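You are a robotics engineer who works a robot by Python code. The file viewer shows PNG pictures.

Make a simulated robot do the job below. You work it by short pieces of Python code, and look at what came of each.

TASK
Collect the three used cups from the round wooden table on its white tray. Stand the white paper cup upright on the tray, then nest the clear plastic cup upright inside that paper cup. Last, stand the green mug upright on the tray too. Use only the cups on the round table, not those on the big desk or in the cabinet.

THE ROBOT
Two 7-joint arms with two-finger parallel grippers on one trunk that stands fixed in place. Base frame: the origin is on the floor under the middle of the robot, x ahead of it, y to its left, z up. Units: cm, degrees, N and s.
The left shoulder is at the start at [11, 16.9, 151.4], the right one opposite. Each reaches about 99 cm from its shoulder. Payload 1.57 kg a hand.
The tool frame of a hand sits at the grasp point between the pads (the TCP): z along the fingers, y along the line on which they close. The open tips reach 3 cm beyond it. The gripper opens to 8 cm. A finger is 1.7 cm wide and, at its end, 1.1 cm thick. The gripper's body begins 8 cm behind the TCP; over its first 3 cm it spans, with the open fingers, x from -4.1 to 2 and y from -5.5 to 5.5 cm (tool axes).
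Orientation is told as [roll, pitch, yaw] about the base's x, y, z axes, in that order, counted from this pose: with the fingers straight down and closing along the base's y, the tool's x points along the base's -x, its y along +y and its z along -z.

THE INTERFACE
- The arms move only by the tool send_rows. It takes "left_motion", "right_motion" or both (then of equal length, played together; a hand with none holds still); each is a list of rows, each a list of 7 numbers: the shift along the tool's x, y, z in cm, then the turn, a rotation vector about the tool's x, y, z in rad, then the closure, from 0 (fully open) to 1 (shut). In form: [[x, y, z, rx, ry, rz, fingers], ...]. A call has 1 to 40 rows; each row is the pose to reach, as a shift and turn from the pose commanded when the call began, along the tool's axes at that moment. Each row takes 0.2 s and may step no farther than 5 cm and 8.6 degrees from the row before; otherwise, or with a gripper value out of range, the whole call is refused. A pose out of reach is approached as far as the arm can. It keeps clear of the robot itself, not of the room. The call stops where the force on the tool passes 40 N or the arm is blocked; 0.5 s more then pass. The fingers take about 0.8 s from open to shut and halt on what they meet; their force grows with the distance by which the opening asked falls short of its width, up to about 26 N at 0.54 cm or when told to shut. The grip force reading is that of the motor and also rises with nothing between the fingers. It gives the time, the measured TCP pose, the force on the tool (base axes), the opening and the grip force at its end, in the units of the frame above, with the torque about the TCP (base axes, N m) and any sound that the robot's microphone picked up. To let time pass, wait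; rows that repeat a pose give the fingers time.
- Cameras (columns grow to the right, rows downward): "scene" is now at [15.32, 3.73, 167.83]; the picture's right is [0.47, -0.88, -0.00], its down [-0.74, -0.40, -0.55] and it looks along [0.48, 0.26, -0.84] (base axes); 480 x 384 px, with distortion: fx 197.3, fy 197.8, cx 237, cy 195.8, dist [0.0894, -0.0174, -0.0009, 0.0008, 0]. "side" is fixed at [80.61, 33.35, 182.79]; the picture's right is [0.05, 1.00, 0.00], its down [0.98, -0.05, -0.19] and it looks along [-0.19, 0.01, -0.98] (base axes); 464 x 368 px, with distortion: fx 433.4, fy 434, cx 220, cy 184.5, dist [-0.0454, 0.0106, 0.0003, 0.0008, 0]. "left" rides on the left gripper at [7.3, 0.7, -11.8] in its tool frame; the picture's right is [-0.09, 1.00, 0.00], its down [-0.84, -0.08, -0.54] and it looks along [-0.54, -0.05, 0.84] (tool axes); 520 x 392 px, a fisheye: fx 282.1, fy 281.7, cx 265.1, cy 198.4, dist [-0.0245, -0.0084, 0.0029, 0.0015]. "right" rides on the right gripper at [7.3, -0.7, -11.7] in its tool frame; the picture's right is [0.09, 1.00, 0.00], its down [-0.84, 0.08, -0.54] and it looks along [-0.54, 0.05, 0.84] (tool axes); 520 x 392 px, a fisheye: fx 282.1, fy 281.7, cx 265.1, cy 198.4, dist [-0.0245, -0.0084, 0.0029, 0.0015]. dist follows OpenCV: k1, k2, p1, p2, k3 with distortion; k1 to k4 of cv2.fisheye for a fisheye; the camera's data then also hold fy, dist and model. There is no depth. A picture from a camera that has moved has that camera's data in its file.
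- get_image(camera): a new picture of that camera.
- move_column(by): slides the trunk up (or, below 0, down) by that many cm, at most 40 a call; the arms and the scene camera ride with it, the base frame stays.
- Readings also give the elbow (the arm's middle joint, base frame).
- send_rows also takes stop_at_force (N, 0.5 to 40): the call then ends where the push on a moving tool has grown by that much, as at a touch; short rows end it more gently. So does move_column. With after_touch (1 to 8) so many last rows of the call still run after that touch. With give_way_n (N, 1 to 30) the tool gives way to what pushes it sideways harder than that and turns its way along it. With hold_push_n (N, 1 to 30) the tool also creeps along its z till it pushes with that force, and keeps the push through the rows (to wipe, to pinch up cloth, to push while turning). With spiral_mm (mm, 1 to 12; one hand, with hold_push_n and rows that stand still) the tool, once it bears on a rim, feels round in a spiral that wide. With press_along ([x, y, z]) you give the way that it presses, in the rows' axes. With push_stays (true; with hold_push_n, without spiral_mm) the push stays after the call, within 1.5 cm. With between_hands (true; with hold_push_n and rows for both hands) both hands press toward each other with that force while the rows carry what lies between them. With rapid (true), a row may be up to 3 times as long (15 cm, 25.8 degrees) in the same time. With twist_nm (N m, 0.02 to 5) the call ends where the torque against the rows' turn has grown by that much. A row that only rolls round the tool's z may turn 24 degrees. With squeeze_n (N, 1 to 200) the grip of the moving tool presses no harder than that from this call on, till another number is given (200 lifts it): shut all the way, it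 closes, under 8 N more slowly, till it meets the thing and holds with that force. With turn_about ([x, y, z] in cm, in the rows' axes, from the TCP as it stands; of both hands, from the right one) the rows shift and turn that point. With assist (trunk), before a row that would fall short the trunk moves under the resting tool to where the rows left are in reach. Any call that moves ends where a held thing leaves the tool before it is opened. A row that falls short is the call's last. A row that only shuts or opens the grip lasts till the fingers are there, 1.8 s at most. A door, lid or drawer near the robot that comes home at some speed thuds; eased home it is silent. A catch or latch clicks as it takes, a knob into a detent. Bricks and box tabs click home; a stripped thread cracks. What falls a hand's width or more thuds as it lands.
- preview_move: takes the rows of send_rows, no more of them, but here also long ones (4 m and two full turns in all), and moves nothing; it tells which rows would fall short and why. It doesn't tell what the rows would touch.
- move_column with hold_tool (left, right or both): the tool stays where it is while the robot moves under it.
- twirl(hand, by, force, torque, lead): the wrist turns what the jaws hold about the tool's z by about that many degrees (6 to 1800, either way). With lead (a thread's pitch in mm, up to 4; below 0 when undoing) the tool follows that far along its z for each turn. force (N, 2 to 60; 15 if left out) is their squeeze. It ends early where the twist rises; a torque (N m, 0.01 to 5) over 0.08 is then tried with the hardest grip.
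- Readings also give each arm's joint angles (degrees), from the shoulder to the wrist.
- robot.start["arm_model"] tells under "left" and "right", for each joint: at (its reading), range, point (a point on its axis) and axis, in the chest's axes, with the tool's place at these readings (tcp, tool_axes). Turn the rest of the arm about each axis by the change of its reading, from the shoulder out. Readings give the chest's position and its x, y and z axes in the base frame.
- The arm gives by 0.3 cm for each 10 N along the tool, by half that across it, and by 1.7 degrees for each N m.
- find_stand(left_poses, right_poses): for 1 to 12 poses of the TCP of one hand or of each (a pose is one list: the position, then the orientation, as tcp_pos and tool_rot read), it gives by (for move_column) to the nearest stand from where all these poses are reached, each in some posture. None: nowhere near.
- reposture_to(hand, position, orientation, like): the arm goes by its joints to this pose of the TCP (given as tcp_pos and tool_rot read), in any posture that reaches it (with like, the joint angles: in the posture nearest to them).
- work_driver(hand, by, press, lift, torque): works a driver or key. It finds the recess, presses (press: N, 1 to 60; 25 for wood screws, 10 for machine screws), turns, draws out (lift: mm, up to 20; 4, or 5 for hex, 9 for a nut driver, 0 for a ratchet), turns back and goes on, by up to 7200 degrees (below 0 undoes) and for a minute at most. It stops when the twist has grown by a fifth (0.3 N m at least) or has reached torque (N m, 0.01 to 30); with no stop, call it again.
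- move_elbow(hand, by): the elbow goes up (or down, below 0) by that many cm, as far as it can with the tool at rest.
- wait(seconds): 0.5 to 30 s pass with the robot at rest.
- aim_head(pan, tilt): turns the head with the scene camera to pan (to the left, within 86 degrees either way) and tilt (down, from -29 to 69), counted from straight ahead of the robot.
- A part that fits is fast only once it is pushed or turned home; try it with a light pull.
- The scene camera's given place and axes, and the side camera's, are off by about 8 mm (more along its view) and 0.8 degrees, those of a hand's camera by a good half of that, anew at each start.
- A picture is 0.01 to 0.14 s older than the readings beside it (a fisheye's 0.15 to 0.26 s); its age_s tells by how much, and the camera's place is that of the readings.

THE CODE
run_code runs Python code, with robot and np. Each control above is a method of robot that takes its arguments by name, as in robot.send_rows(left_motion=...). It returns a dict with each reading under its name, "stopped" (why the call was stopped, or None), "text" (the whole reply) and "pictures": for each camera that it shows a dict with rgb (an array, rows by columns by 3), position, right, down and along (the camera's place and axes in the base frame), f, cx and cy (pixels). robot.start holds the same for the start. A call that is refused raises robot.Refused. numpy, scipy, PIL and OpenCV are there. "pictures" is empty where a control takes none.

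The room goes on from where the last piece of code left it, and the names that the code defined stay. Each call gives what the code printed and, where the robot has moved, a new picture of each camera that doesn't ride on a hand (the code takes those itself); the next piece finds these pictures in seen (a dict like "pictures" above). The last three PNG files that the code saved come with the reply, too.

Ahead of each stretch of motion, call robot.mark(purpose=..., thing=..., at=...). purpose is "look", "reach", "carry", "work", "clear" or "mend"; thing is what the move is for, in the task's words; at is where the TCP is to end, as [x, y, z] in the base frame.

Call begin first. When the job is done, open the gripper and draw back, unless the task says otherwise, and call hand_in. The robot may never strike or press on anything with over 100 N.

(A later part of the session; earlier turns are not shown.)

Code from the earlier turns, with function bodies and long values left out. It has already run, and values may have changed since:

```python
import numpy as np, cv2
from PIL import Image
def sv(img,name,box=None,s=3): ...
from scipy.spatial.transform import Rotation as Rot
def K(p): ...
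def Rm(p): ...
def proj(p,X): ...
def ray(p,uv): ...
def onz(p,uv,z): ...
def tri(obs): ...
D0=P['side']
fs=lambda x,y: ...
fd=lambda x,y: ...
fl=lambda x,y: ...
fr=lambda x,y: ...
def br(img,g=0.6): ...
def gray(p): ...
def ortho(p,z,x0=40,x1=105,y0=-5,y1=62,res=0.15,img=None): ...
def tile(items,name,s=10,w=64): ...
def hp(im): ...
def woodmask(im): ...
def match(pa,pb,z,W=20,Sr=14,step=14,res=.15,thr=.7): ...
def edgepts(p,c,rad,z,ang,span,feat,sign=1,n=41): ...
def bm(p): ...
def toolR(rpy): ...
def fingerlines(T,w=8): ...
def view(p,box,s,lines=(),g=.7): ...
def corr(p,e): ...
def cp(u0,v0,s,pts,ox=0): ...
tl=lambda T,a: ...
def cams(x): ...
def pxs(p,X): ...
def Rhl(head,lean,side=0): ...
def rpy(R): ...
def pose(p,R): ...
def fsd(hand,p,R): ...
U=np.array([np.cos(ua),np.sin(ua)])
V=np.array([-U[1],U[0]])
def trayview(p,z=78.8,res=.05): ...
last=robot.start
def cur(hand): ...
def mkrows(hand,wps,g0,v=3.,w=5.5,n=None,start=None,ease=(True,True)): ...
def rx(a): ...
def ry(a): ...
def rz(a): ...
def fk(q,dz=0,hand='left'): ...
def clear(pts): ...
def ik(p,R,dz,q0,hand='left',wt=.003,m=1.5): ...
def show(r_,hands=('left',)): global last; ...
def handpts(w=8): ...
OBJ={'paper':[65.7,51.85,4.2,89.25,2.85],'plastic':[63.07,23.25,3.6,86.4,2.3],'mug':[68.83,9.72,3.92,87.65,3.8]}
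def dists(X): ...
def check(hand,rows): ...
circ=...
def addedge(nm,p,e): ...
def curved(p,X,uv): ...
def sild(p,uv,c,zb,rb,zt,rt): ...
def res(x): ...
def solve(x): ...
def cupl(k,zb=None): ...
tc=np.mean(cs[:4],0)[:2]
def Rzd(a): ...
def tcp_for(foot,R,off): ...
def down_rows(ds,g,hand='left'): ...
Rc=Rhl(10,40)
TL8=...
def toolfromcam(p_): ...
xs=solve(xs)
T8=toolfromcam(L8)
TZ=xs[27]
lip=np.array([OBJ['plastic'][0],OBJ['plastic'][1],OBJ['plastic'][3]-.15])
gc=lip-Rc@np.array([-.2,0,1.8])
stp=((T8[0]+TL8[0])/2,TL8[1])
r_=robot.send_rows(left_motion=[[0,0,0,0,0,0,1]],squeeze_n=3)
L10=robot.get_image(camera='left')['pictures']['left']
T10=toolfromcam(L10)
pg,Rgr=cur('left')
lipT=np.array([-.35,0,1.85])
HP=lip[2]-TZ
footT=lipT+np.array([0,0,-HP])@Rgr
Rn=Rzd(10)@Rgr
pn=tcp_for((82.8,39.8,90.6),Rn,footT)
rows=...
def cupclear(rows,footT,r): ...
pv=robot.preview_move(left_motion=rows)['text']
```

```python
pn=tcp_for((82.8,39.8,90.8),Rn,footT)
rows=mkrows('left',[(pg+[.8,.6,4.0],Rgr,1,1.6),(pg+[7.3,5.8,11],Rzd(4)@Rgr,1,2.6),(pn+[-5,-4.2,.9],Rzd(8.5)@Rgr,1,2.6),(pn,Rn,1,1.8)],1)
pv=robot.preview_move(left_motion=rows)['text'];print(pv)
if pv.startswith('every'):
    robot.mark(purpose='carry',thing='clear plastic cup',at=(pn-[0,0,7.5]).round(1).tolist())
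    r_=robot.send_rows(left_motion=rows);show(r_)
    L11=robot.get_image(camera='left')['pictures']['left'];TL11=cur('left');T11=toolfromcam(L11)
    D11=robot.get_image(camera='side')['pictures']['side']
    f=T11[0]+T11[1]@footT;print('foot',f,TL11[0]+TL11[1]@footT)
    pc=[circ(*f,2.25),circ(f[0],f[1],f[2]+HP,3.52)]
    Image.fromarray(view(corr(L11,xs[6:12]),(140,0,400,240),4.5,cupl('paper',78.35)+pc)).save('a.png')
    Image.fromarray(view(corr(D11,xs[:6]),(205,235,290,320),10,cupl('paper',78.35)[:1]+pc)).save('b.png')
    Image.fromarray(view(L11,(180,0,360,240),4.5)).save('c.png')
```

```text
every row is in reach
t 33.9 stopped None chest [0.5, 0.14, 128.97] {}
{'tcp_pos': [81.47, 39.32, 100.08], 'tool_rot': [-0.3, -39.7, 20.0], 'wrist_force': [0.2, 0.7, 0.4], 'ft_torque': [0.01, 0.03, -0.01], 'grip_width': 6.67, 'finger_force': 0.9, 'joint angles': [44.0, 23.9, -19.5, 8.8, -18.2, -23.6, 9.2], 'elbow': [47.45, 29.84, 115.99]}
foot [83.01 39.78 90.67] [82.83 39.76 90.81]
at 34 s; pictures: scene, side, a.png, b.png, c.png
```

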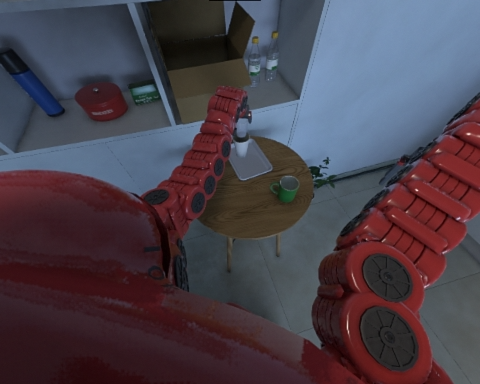

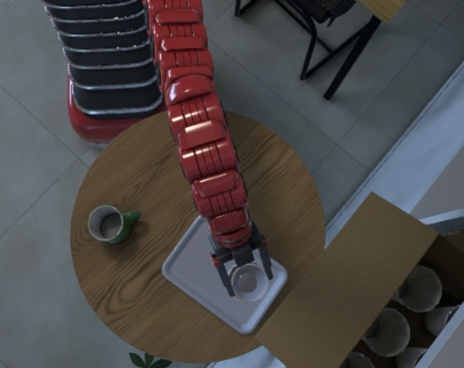

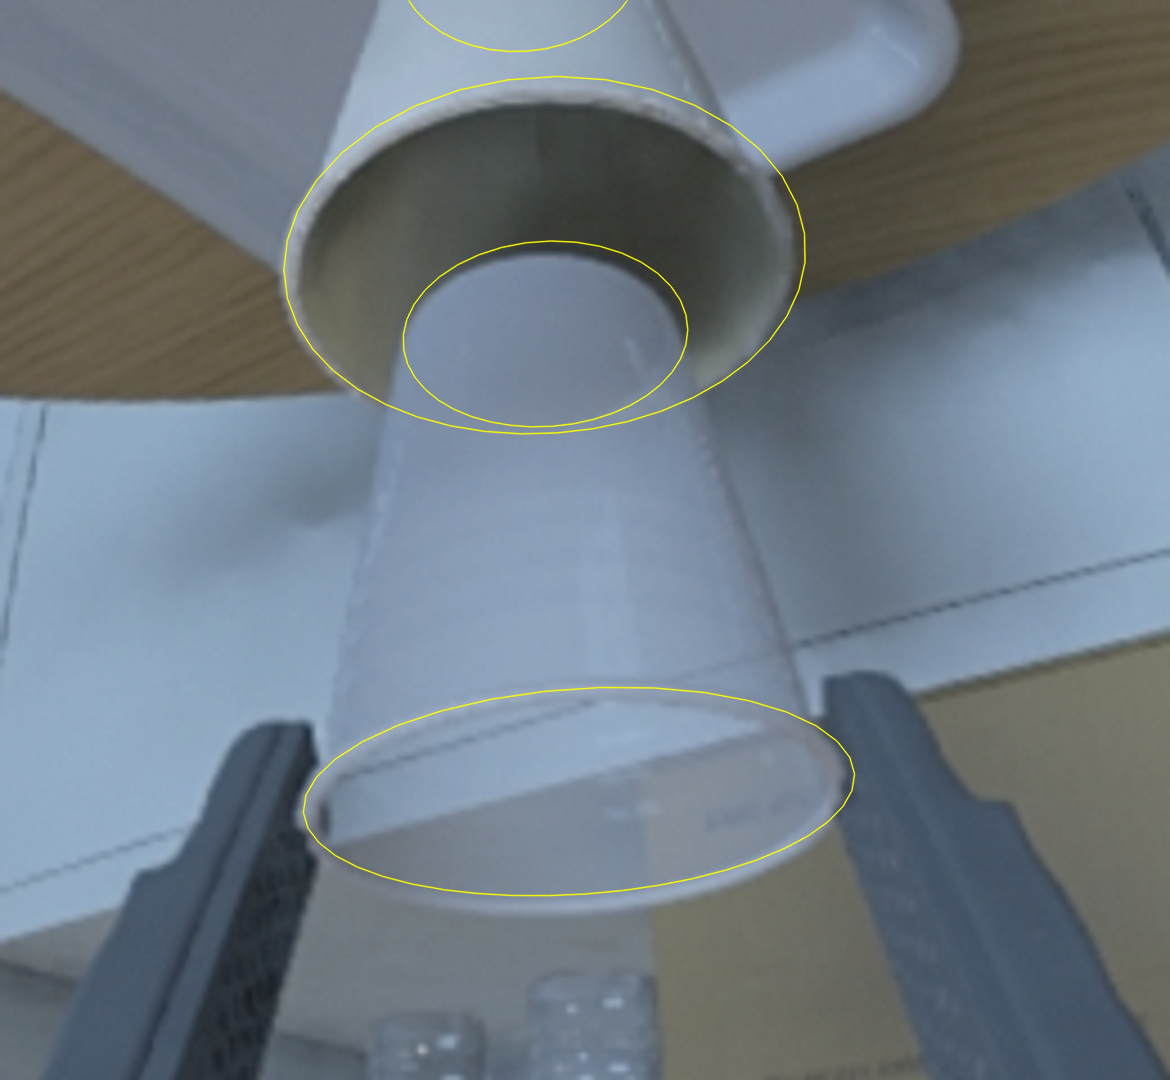

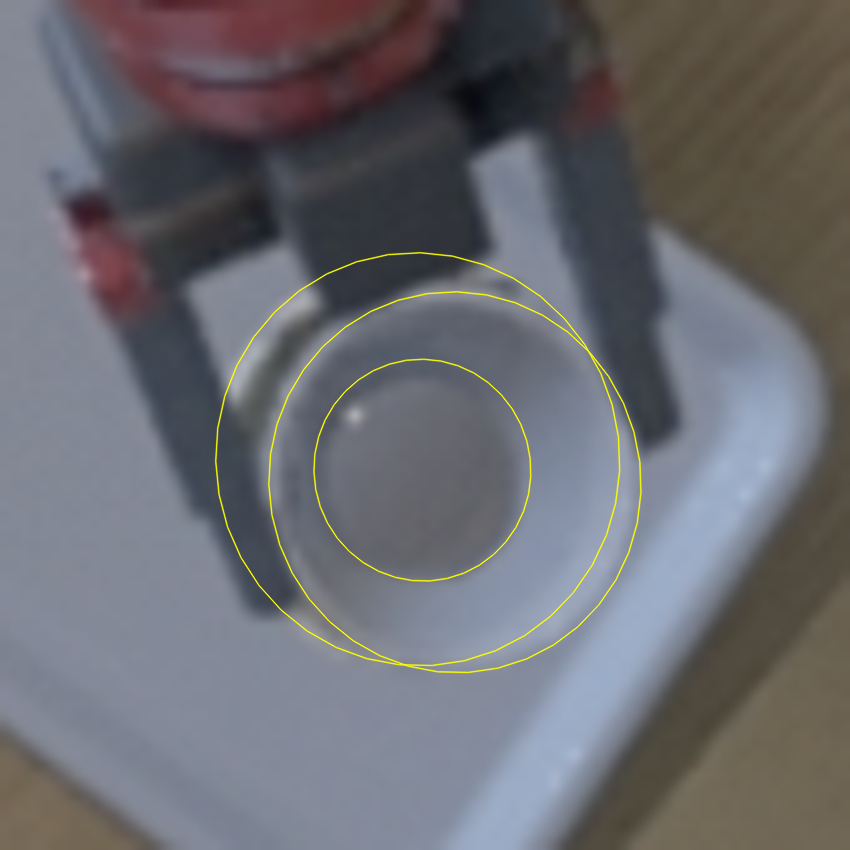

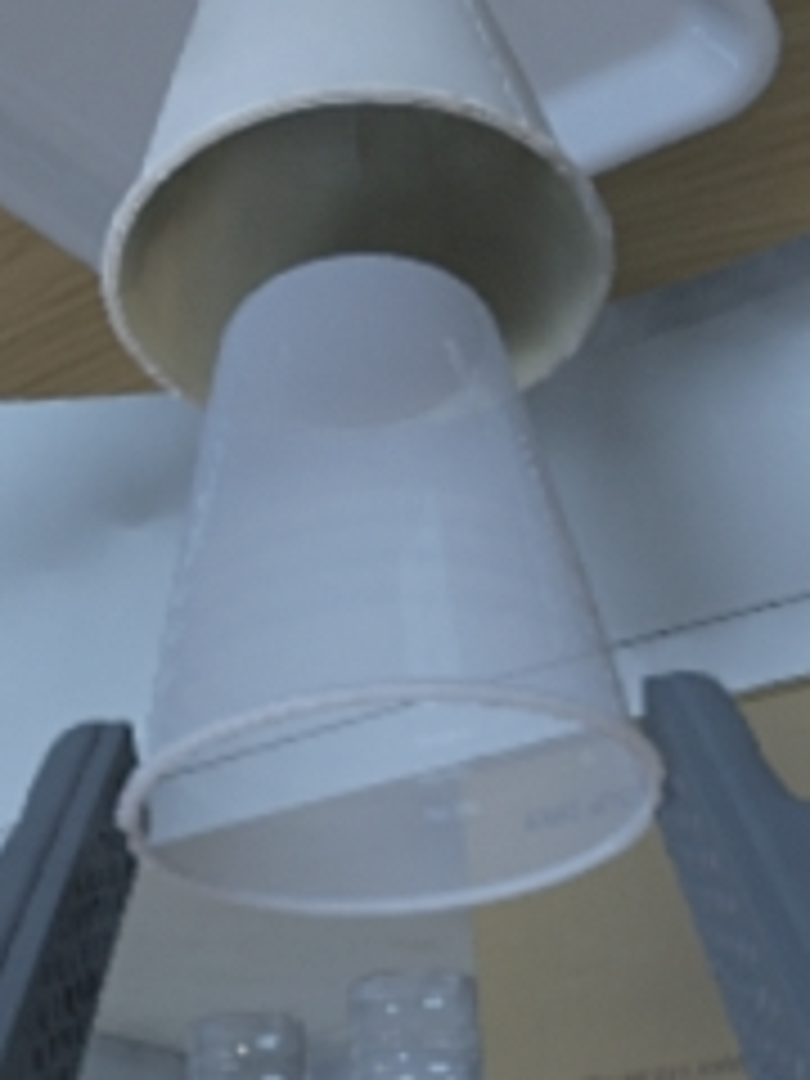

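```python
p,R=cur('left');dn=p[2]-92.62
rows=mkrows('left',[(p+[-.08,0,-dn],R,1,1.1)],1)
print(dn,len(rows),robot.preview_move(left_motion=rows)['text'])
r_=robot.send_rows(left_motion=rows,stop_at_force=3);show(r_)
L12=robot.get_image(camera='left')['pictures']['left'];TL12=cur('left');T12=toolfromcam(L12)
f=T12[0]+T12[1]@footT;print('foot',f,TL12[0]+TL12[1]@footT)
Image.fromarray(view(corr(L12,xs[6:12]),(140,0,400,240),4.5,cupl('paper',78.35)+fingerlines(T12,7))).save('a.png')
```

```text
7.459999999999994 10 every row is in reach
t 37.7 stopped None chest [0.42, 0.0, 128.87] {}
{'tcp_pos': [81.48, 39.35, 92.52], 'tool_rot': [-0.3, -39.8, 20.0], 'wrist_force': [0.1, 0.4, 0.2], 'ft_torque': [0.0, 0.01, 0.03], 'grip_width': 6.67, 'finger_force': 0.6, 'joint angles': [42.5, 22.7, -17.6, 6.4, -19.1, -19.3, 10.6], 'elbow': [46.94, 29.64, 112.28]}
foot [82.88 39.84 83.28] [82.85 39.79 83.25]
at 38 s; pictures: scene, side, a.png
```

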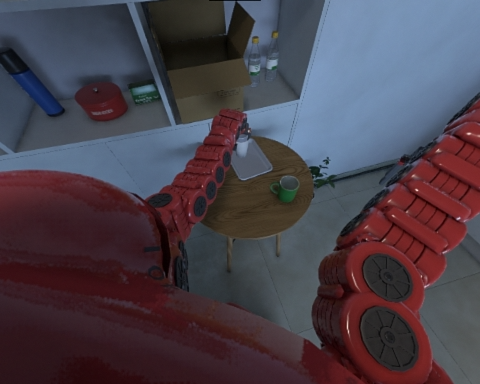

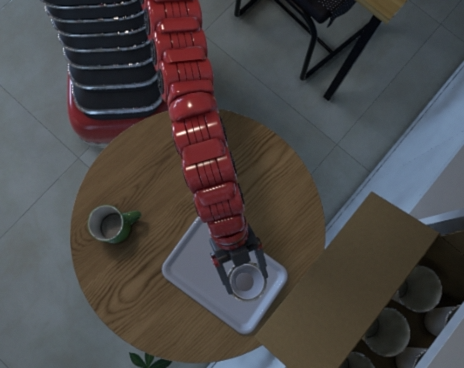

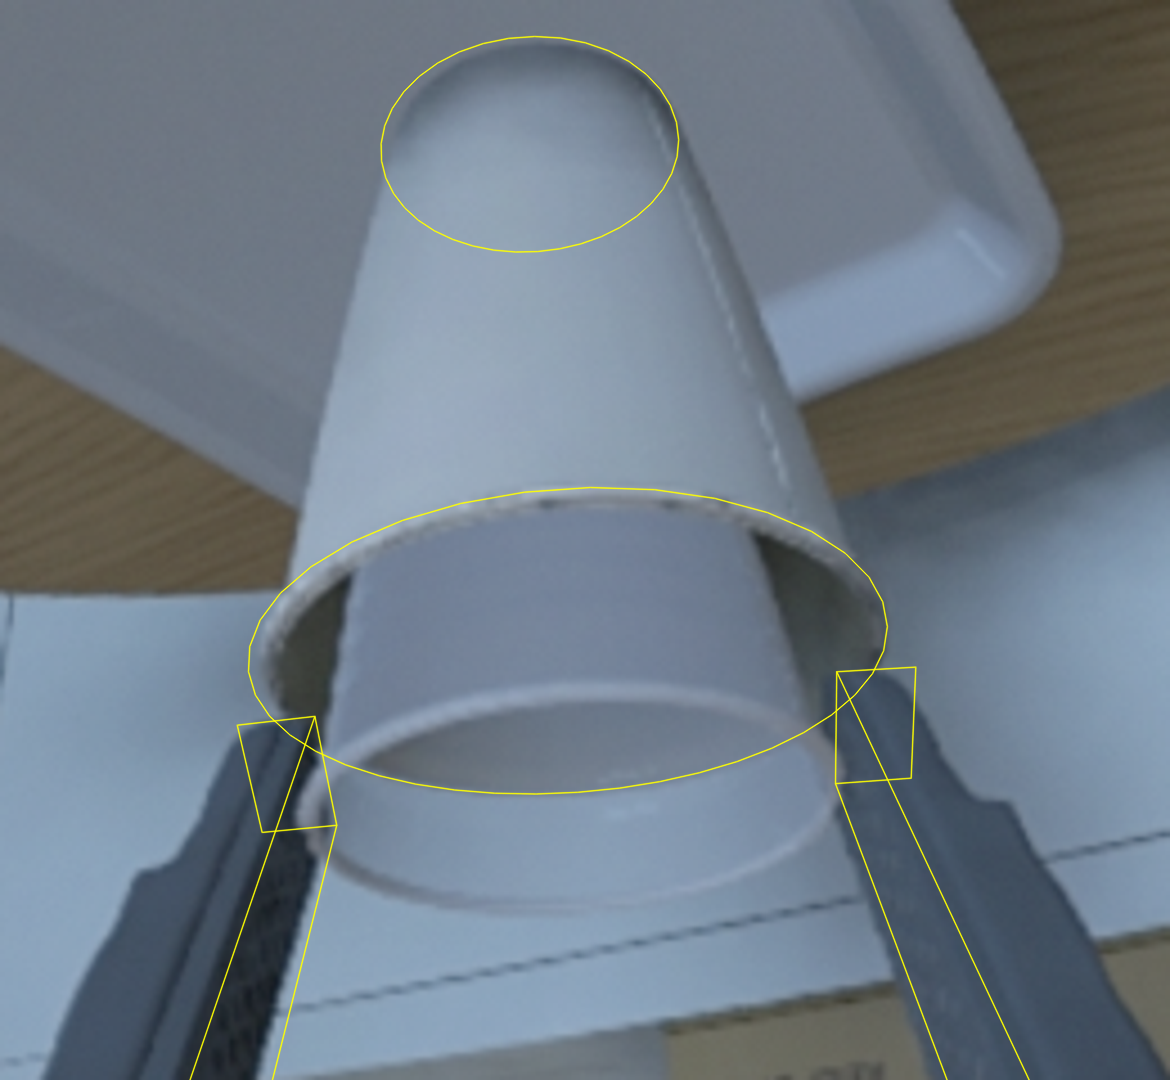

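```python
p,R=cur('left')
robot.mark(purpose='clear',thing='clear plastic cup',at=(p-3*R[:,2]).round(1).tolist())
r_=robot.send_rows(left_motion=[[0,0,0,0,0,0,0],[0,0,-.5,0,0,0,0],[0,0,-1.6,0,0,0,0],[0,0,-3,0,0,0,0]]);show(r_);print(r_['text'][-300:])
L13=robot.get_image(camera='left')['pictures']['left'];D13=robot.get_image(camera='side')['pictures']['side']
Image.fromarray(view(corr(L13,xs[6:12]),(140,0,400,240),4,cupl('paper',78.35))).save('a.png')
Image.fromarray(view(corr(D13,xs[:6]),(205,235,290,320),10)).save('b.png')
hm=-4;Rmg=Rhl(hm,28,1.3);mx,my,mr_,mt,_=OBJ['mug']
wall=np.array([mx+3.73*np.sin(np.radians(hm)),my-3.73*np.cos(np.radians(hm)),mt-1.6]);gm=wall-1.19*Rmg[:,2];prem=gm-5.5*Rmg[:,2]
rows=mkrows('left',[((74,28,95),Rhl(13,36),.2,3),((67.5,12.5,93.6),Rhl(0,30,1),.5,3),(prem,Rmg,.55,2)],0)
print(gm,prem,len(rows),check('left',rows),robot.preview_move(left_motion=rows)['text'])
```

```text
t 39.2 stopped None chest [0.4, -0.01, 128.87] {}
{'tcp_pos': [79.79, 38.67, 94.78], 'tool_rot': [-0.3, -39.7, 20.0], 'wrist_force': [-1.1, -0.3, 0.9], 'ft_torque': [-0.02, -0.03, 0.0], 'grip_width': 7.99, 'finger_force': 0.1, 'joint angles': [44.0, 20.1, -20.2, 10.9, -23.4, -23.2, 5.8], 'elbow': [45.56, 28.41, 111.07]}
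4.1, -13.9]
right_elbow: [49.74, -14.64, 127.55]
left joints allow a turn about the tool's z of: [200.0, -160.0]
trunk travel left (down, up): [-68.8, 20.2]
chest position: [0.4, -0.01, 128.87]
chest axes: [[1.0, 0.0, -0.0034], [0.0, 1.0, -0.0005], [0.0034, 0.0005, 1.0]]
head pan, tilt: [28.2, 56.5]
[68.02  6.32 86.95] [65.43  6.38 91.81] 16 {'paper': (2.5, 0), 'mug': (1.3, 15), 'flap': (8.9, 0), 'table': (10.4, 15)} every row is in reach
at 39 s; pictures: scene, side, a.png, b.png
```

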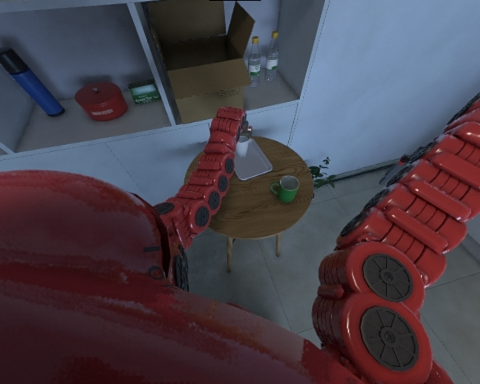

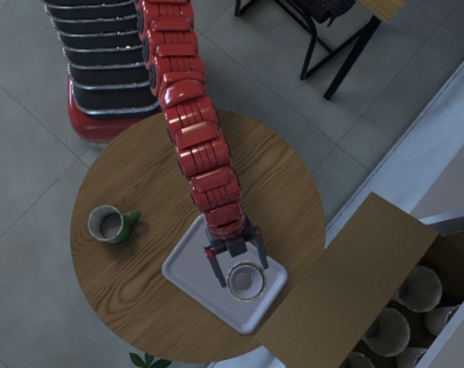

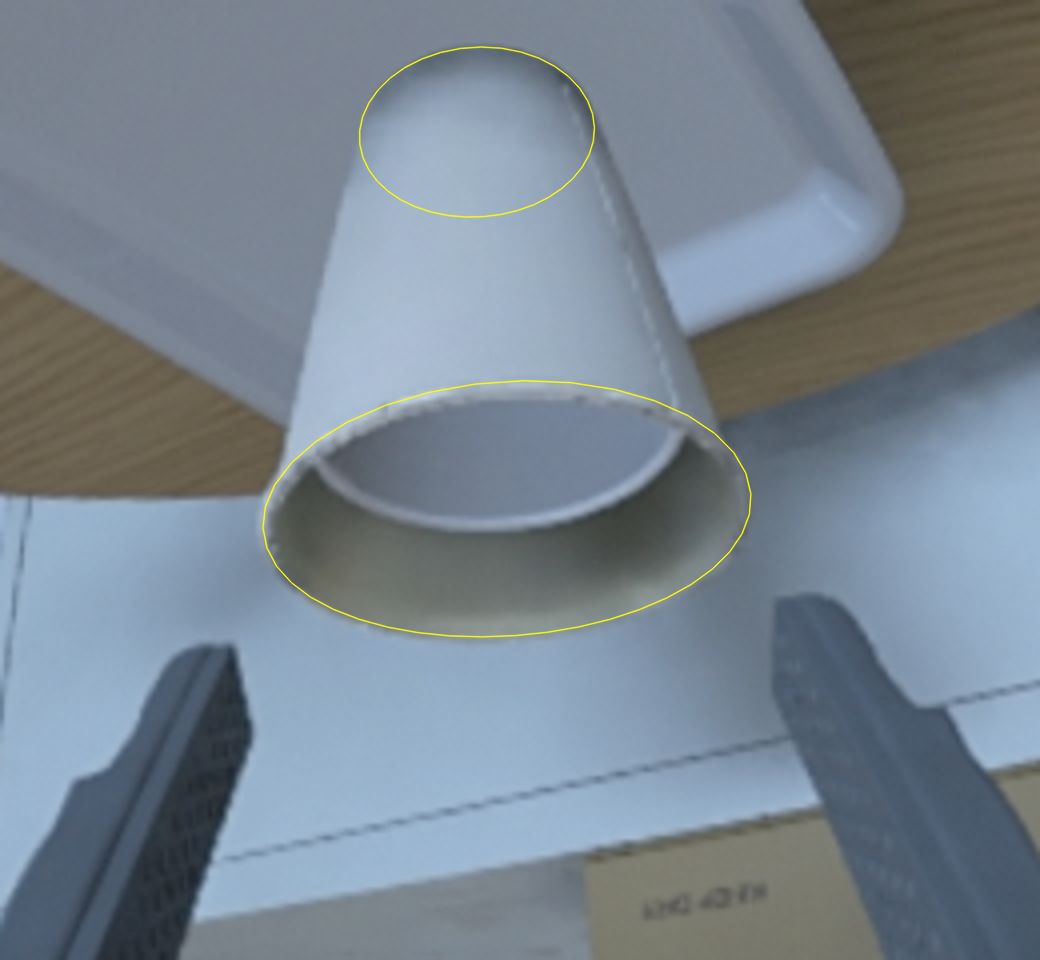

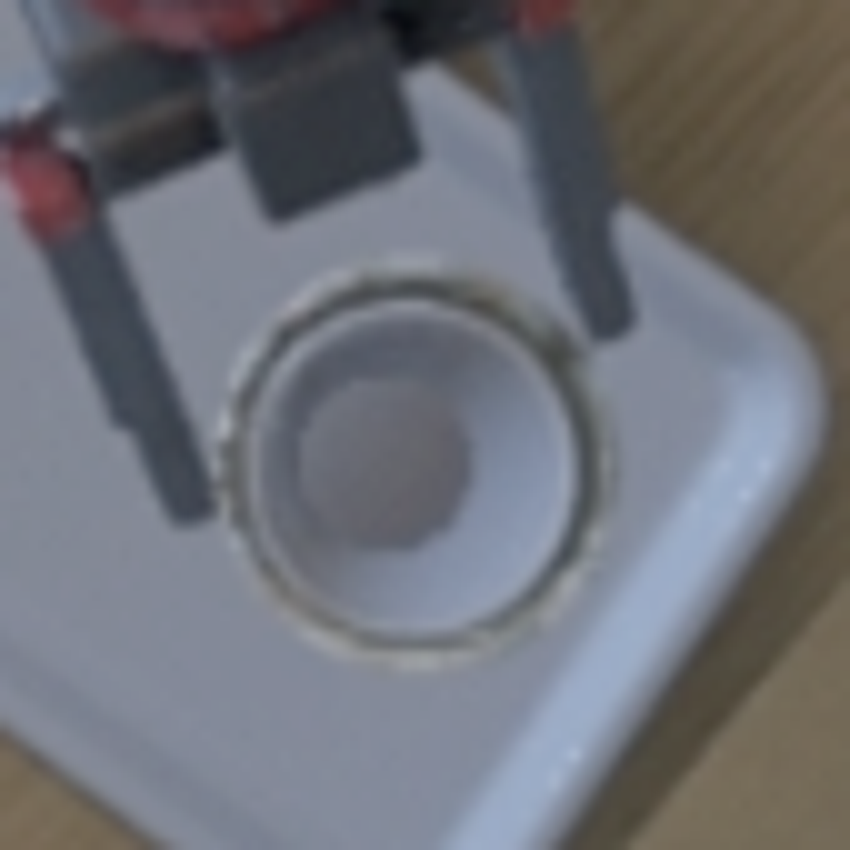

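```python
robot.mark(purpose='reach',thing='green mug',at=gm.round(1).tolist())
r_=robot.send_rows(left_motion=rows,squeeze_n=200);show(r_)
L14=robot.get_image(camera='left')['pictures']['left'];TL14=cur('left');T14=toolfromcam(L14)
Image.fromarray(view(corr(L14,xs[6:12]),(170,20,430,260),4.5,cupl('mug')+fingerlines(T14,last['left_grip_width']))).save('a.png')
```

```text
t 43.6 stopped None chest [0.47, 0.01, 127.92] {}
{'tcp_pos': [65.52, 6.31, 91.83], 'tool_rot': [1.5, -28.3, -4.2], 'wrist_force': [-0.4, -0.5, -0.2], 'ft_torque': [0.01, 0.02, 0.02], 'grip_width': 3.69, 'finger_force': 0.1, 'joint angles': [6.1, 9.9, -31.4, 24.9, -60.1, -32.1, -17.0], 'elbow': [35.05, 2.02, 107.29]}
at 44 s; pictures: scene, side, a.png
```

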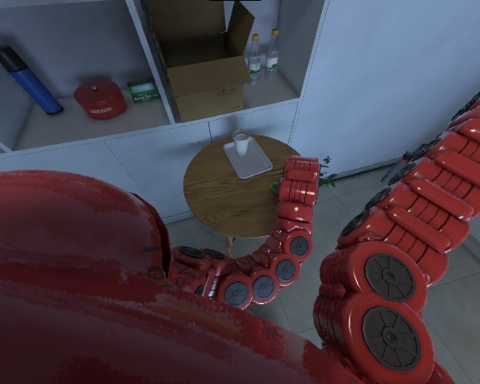

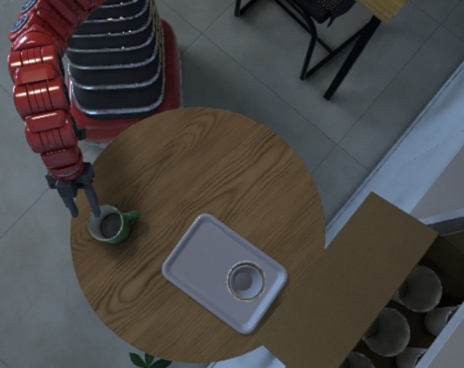

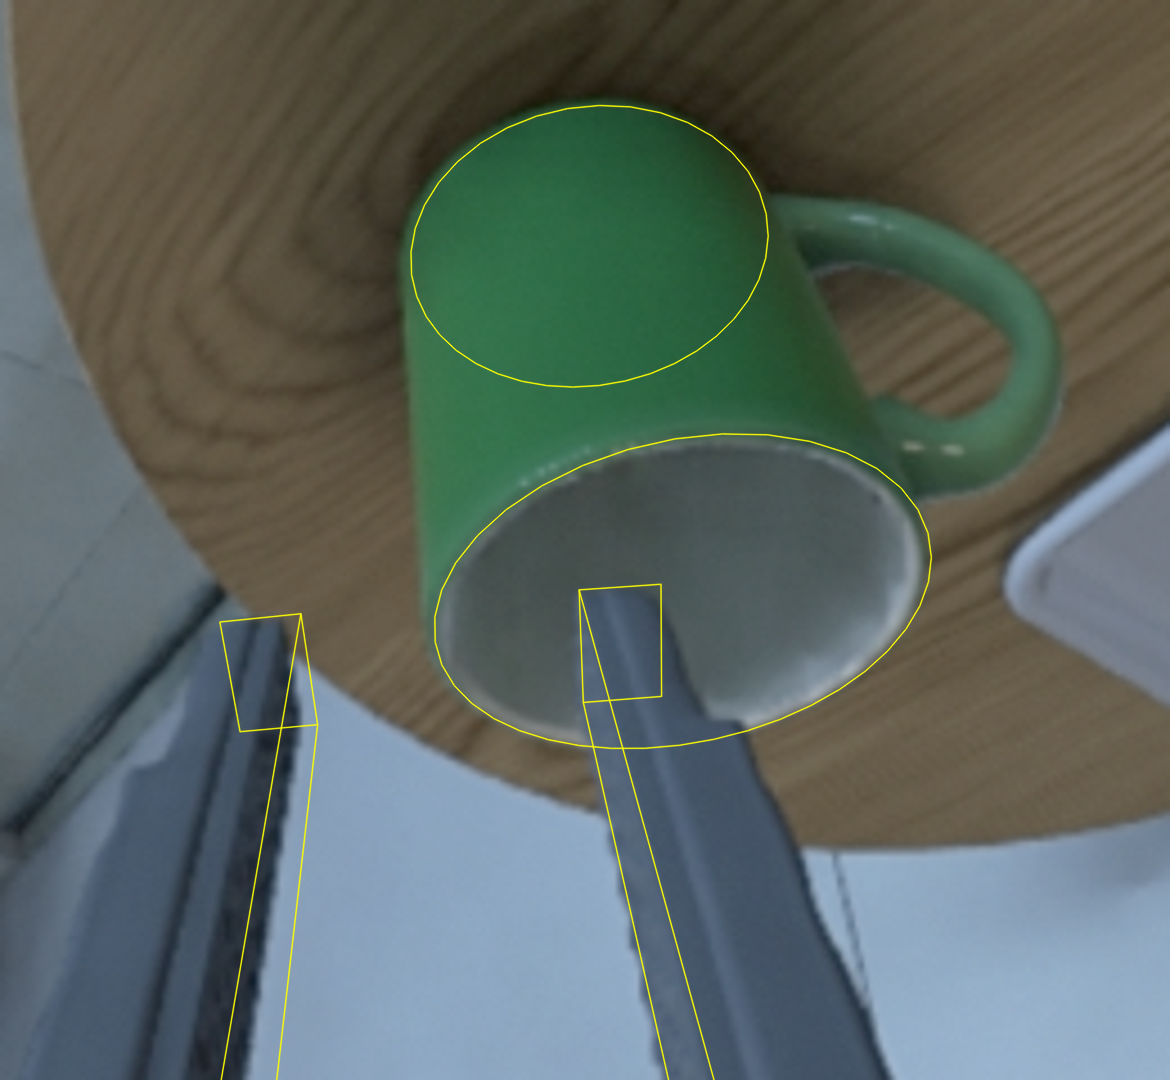

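```python
rows=mkrows('left',[(gm+[0,-.05,0],Rmg,.55,1.4)],.55)
pv=robot.preview_move(left_motion=rows)['text'];print(len(rows),pv)
r_=robot.send_rows(left_motion=rows);show(r_)
if r_['stopped'] is None and np.linalg.norm(r_['left_wrist_force'])<3:
    r_=robot.send_rows(left_motion=[[0,0,0,0,0,0,c] for c in (.7,.82,.9,1)]);show(r_)
L15=robot.get_image(camera='left')['pictures']['left'];TL15=cur('left');T15=toolfromcam(L15)
Image.fromarray(view(corr(L15,xs[6:12]),(170,40,450,300),4,cupl('mug'))).save('a.png')
```

```text
7 every row is in reach
t 45.4 stopped None chest [0.36, 0.0, 125.89] {}
{'tcp_pos': [68.03, 6.27, 86.8], 'tool_rot': [1.3, -28.0, -3.9], 'wrist_force': [0.2, 0.4, 0.4], 'ft_torque': [0.01, 0.01, -0.02], 'grip_width': 3.69, 'finger_force': 0.1, 'joint angles': [14.8, 10.0, -31.8, 21.0, -56.1, -29.7, -11.1], 'elbow': [36.84, 3.93, 103.98]}
t 47.1 stopped None chest [0.34, 0.02, 125.89] {}
{'tcp_pos': [67.92, 6.37, 86.83], 'tool_rot': [1.6, -27.9, -3.9], 'wrist_force': [0.5, 2.0, 1.2], 'mean force': [0.15, 0.13, 0.21], 'ft_torque': [0.05, 0.02, -0.03], 'grip_width': 0.87, 'finger_force': 18.4, 'joint angles': [15.0, 10.1, -31.7, 20.9, -56.0, -29.8, -10.9], 'elbow': [37.07, 4.07, 104.36]}
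at 47 s; pictures: scene, side, a.png
```

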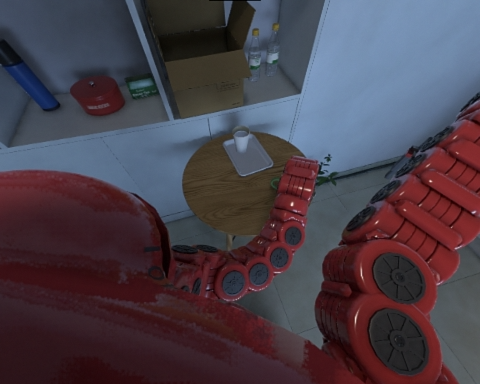

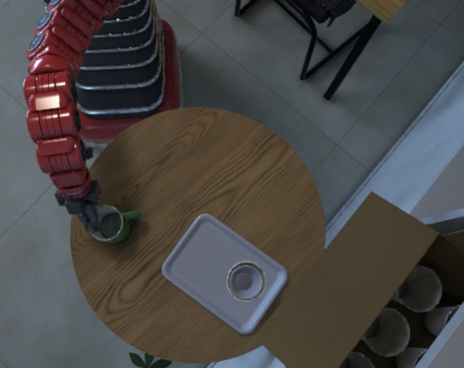

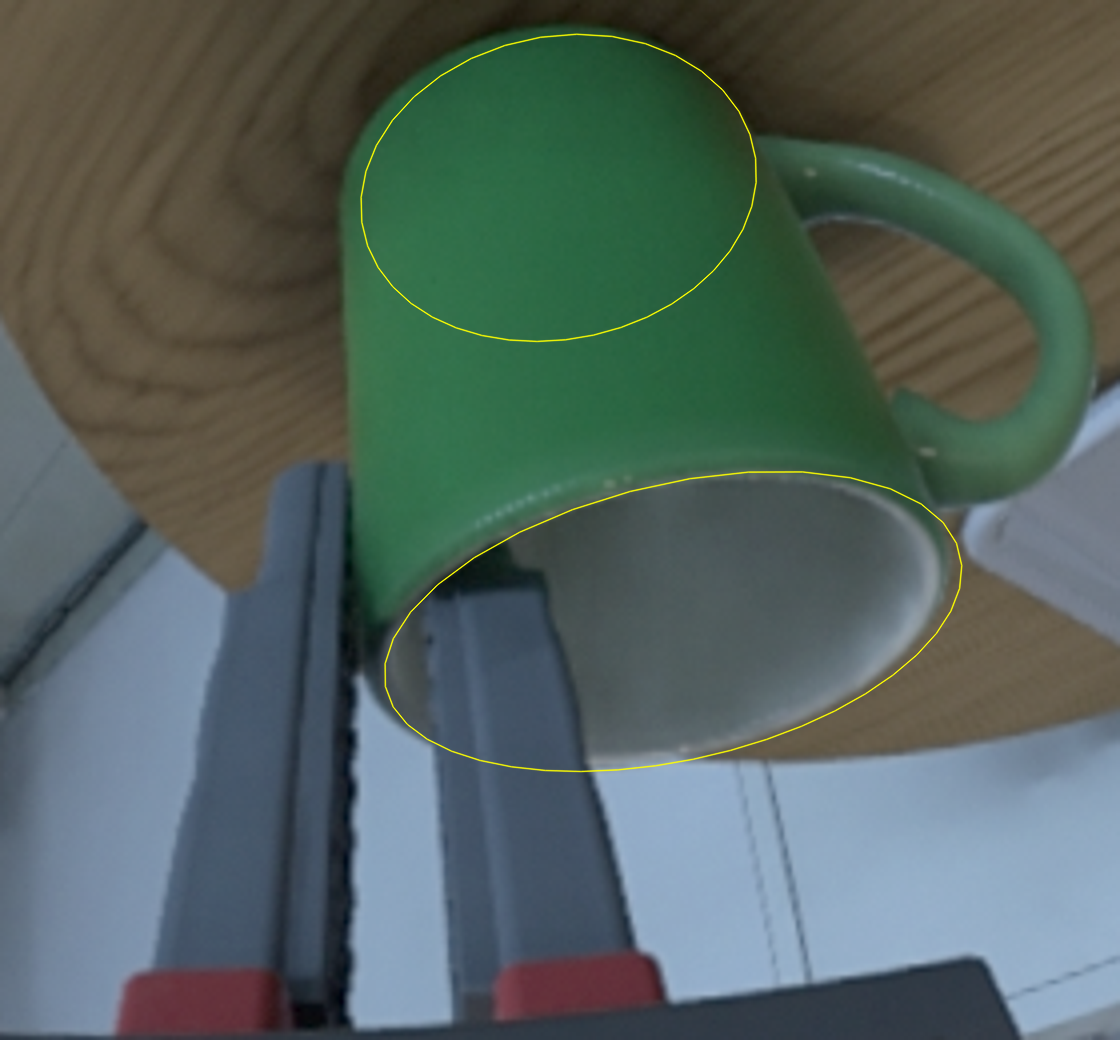

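```python
pg,Rgr=cur('left');mugT=(np.array([68.8,9.9,TZ])-pg)@Rgr
tm=tc-5.7*U-.8*V;Rq=Rzd(20)@Rgr;pm=tcp_for((*tm,TZ+1.5),Rq,mugT)
rows=mkrows('left',[(pg+[.3,.6,3.4],Rgr,1,1.4),((pg+pm)/2+[0,0,3.9],Rzd(10)@Rgr,1,2.4),(pm+[-.4,-.9,2.6],Rq,1,2.2),(pm,Rq,1,1.1)],1)
mug0=OBJ.pop('mug')
print(tm,pm,len(rows),check('left',rows),cupclear(rows,mugT,3.95));pv=robot.preview_move(left_motion=rows)['text'];print(pv)
if pv.startswith('every'):
    robot.mark(purpose='carry',thing='green mug',at=(pm-[0,0,1.3]).round(1).tolist())
    r_=robot.send_rows(left_motion=rows);show(r_)
    L16=robot.get_image(camera='left')['pictures']['left'];TL16=cur('left');T16=toolfromcam(L16)
    f=T16[0]+T16[1]@mugT;print('foot',f)
    Image.fromarray(view(corr(L16,xs[6:12]),(170,10,520,300),3.5,[circ(f[0],f[1],f[2]+.1,3.67),circ(f[0],f[1],f[2]+9.38,3.95)])).save('a.png')
```

```text
[77.9  30.63] [78.28 27.01 88.33] 17 {'paper': (7.6, 15), 'flap': (17.2, 13), 'table': (5.8, 0)} [26.3 26.1 25.6 25.  23.4 20.8 17.9 15.2 12.8 10.3  7.8  5.7  4.4  3.8  3.5  3.5  3.6]
every row is in reach
t 51.6 stopped None chest [0.46, 0.12, 125.98] {}
{'tcp_pos': [78.38, 27.0, 88.43], 'tool_rot': [1.2, -27.9, 16.3], 'wrist_force': [-0.4, -0.5, -2.2], 'ft_torque': [-0.13, 0.0, 0.01], 'grip_width': 0.86, 'finger_force': 18.0, 'joint angles': [32.3, 20.4, -19.5, 10.7, -26.2, -27.2, 12.8], 'elbow': [47.47, 21.75, 108.29]}
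foot [77.89 30.61 79.61]
at 52 s; pictures: scene, side, a.png
```

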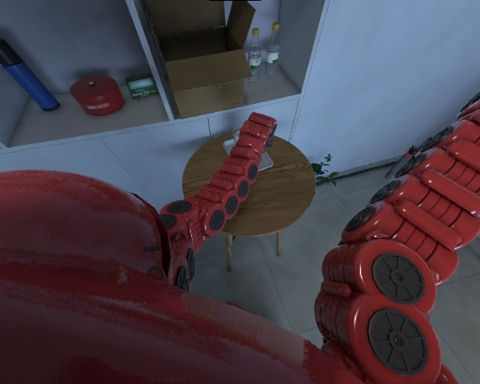

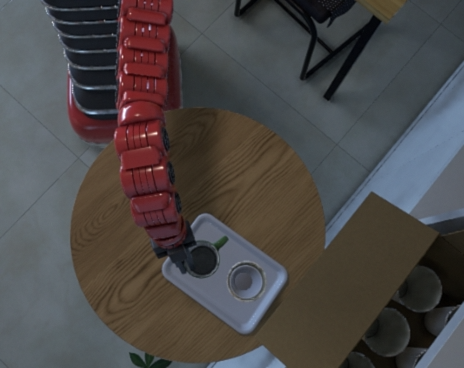

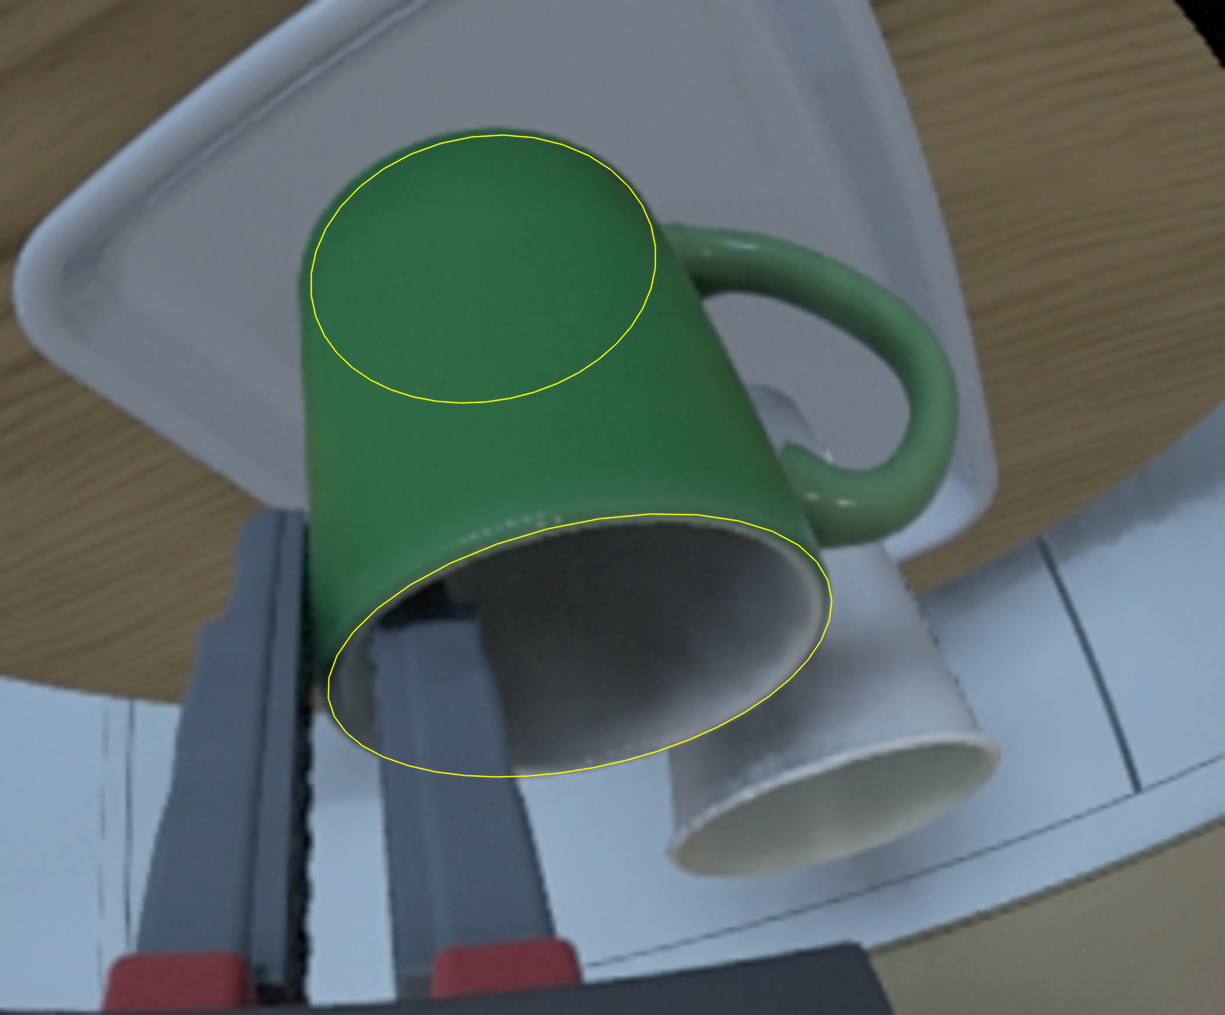

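```python
r_=robot.send_rows(left_motion=down_rows([.4,.75,1.0,1.15,1.28,1.4,1.5,1.6,1.7],1),stop_at_force=2.5);show(r_)
TL17=cur('left');print('foot',TL17[0]+TL17[1]@mugT)
L17=robot.get_image(camera='left')['pictures']['left']
Image.fromarray(view(L17,(170,10,520,300),3)).save('a.png')
```

```text
t 53.6 stopped stopped in row 8 (left hand): the force on the tool changed by as much as was asked; the commanded pose now lies on the row's line, as far along as the tool got chest [0.44, 0.12, 125.98] {}
{'tcp_pos': [78.31, 26.96, 87.03], 'tool_rot': [1.3, -27.8, 16.2], 'wrist_force': [-0.7, 0.2, -1.5], 'ft_torque': [-0.02, 0.0, 0.0], 'grip_width': 0.86, 'finger_force': 18.5, 'joint angles': [31.9, 20.3, -19.1, 10.3, -26.0, -26.5, 13.3], 'elbow': [47.48, 21.61, 107.61]}
foot [77.93 30.54 78.3 ]
at 54 s; pictures: scene, side, a.png
```

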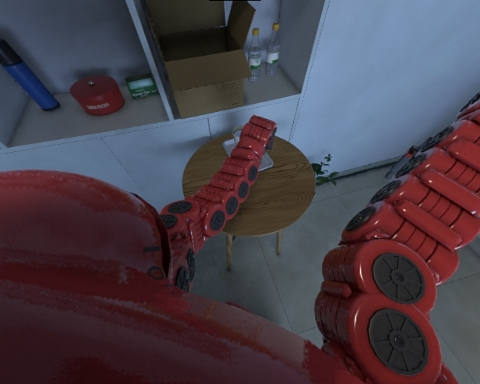

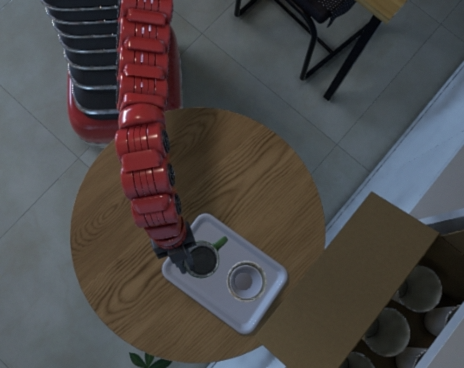

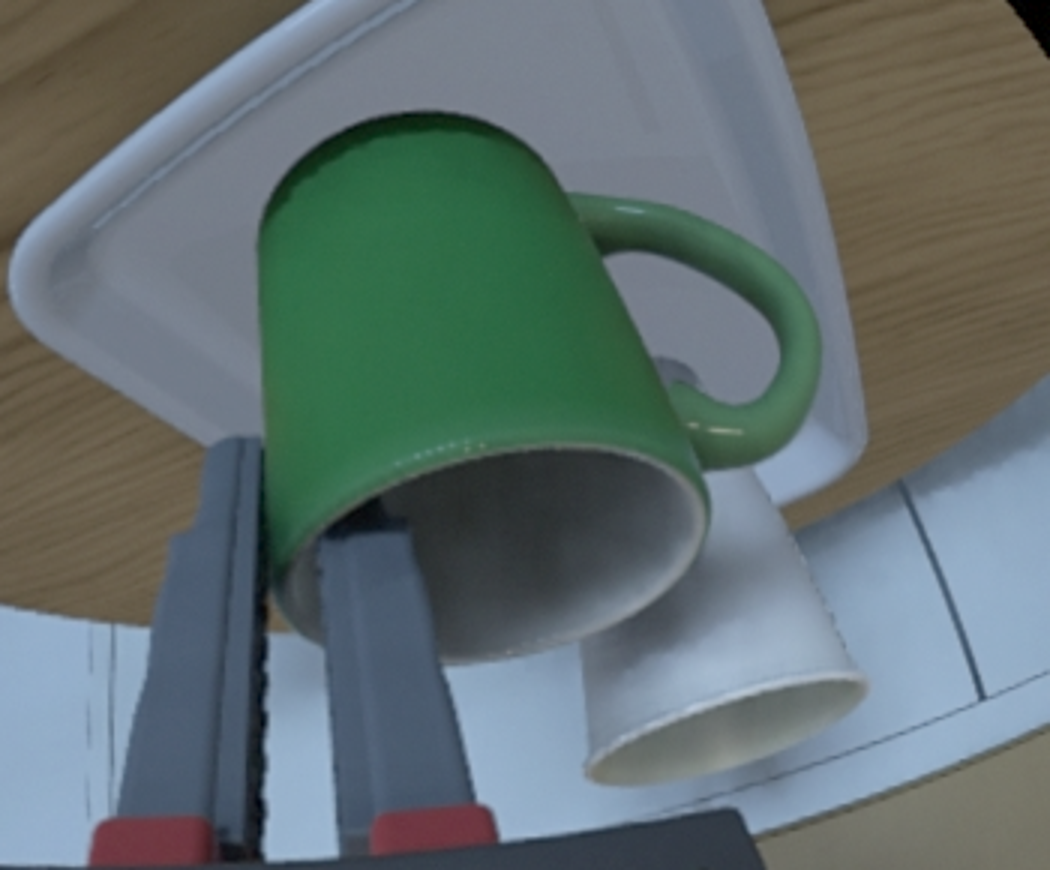

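```python
p,R=cur('left')
end=np.array([68.5,23.5,101.]);Re=Rhl(12,30)
rows=[[0,0,0,0,0,0,.55]]+[[0,0,-d,0,0,0,.55] for d in (.5,1.6,3.3,5.3)]
tail=mkrows('left',[(p-5.3*R[:,2],R,.55,2.3),(p-8*R[:,2]+[-.4,-.1,0],R,.45,2.3),(end,Re,0,2.3)],.55,ease=(False,True))
tail=[a for a in tail if a[2]<-6.5];rows+=tail
print(np.array(rows));pv=robot.preview_move(left_motion=rows)['text'];print(pv)
if pv.startswith('every'):
    robot.mark(purpose='clear',thing='green mug',at=end.tolist())
    r_=robot.send_rows(left_motion=rows);show(r_,('left','right'))
    L18=robot.get_image(camera='left')['pictures']['left'];D18=robot.get_image(camera='side')['pictures']['side'];S18=robot.get_image(camera='scene')['pictures']['scene']
    sv(br(L18['rgb'],.7),'a.png',None,2.5)
    Image.fromarray(np.hstack([view(D0,(150,190,310,350),5),view(D18,(150,190,310,350),5)])).save('b.png')
    Image.fromarray(view(S18,(170,90,330,250),6)).save('c.png')
```

```text
[[  0.     0.     0.     0.     0.     0.     0.55]
 [  0.     0.    -0.5    0.     0.     0.     0.55]
 [  0.     0.    -1.6    0.     0.     0.     0.55]
 [  0.     0.    -3.3    0.     0.     0.     0.55]
 [  0.     0.    -5.3    0.     0.     0.     0.55]
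 [  0.14   0.01  -6.71   0.     0.     0.     0.52]
 [  0.5    0.02  -8.91   0.    -0.     0.     0.42]
 [  0.94  -0.01 -11.1    0.01  -0.     0.01   0.33]
 [  1.46  -0.05 -13.27   0.02  -0.01   0.02   0.22]
 [  2.08  -0.12 -15.43   0.04  -0.03   0.04   0.11]
 [  2.52  -0.17 -16.77   0.05  -0.04   0.06   0.03]
 [  2.67  -0.2  -17.21   0.06  -0.04   0.06   0.  ]]
every row is in reach
t 56.7 stopped None chest [0.4, -0.02, 126.43] {}
{'tcp_pos': [68.39, 23.42, 100.88], 'tool_rot': [0.4, -29.9, 12.1], 'wrist_force': [-0.8, 0.7, 0.6], 'ft_torque': [-0.01, 0.01, -0.01], 'grip_width': 7.82, 'finger_force': 0.0, 'joint angles': [21.5, 15.6, -28.2, 25.4, -55.3, -37.9, -16.6], 'elbow': [42.52, 12.1, 111.61]}
{'tcp_pos': [70.56, -21.04, 103.11], 'tool_rot': [0.4, -4.9, -5.0], 'wrist_force': [-0.8, -0.1, 0.3], 'ft_torque': [0.01, 0.0, 0.02], 'grip_width': 7.98, 'finger_force': 0.0, 'joint angles': [-35.7, 34.6, 26.0, 2.6, -9.8, -34.6, -13.9], 'elbow': [49.41, -14.56, 127.02]}
at 57 s; pictures: scene, side, a.png, b.png, c.png
```

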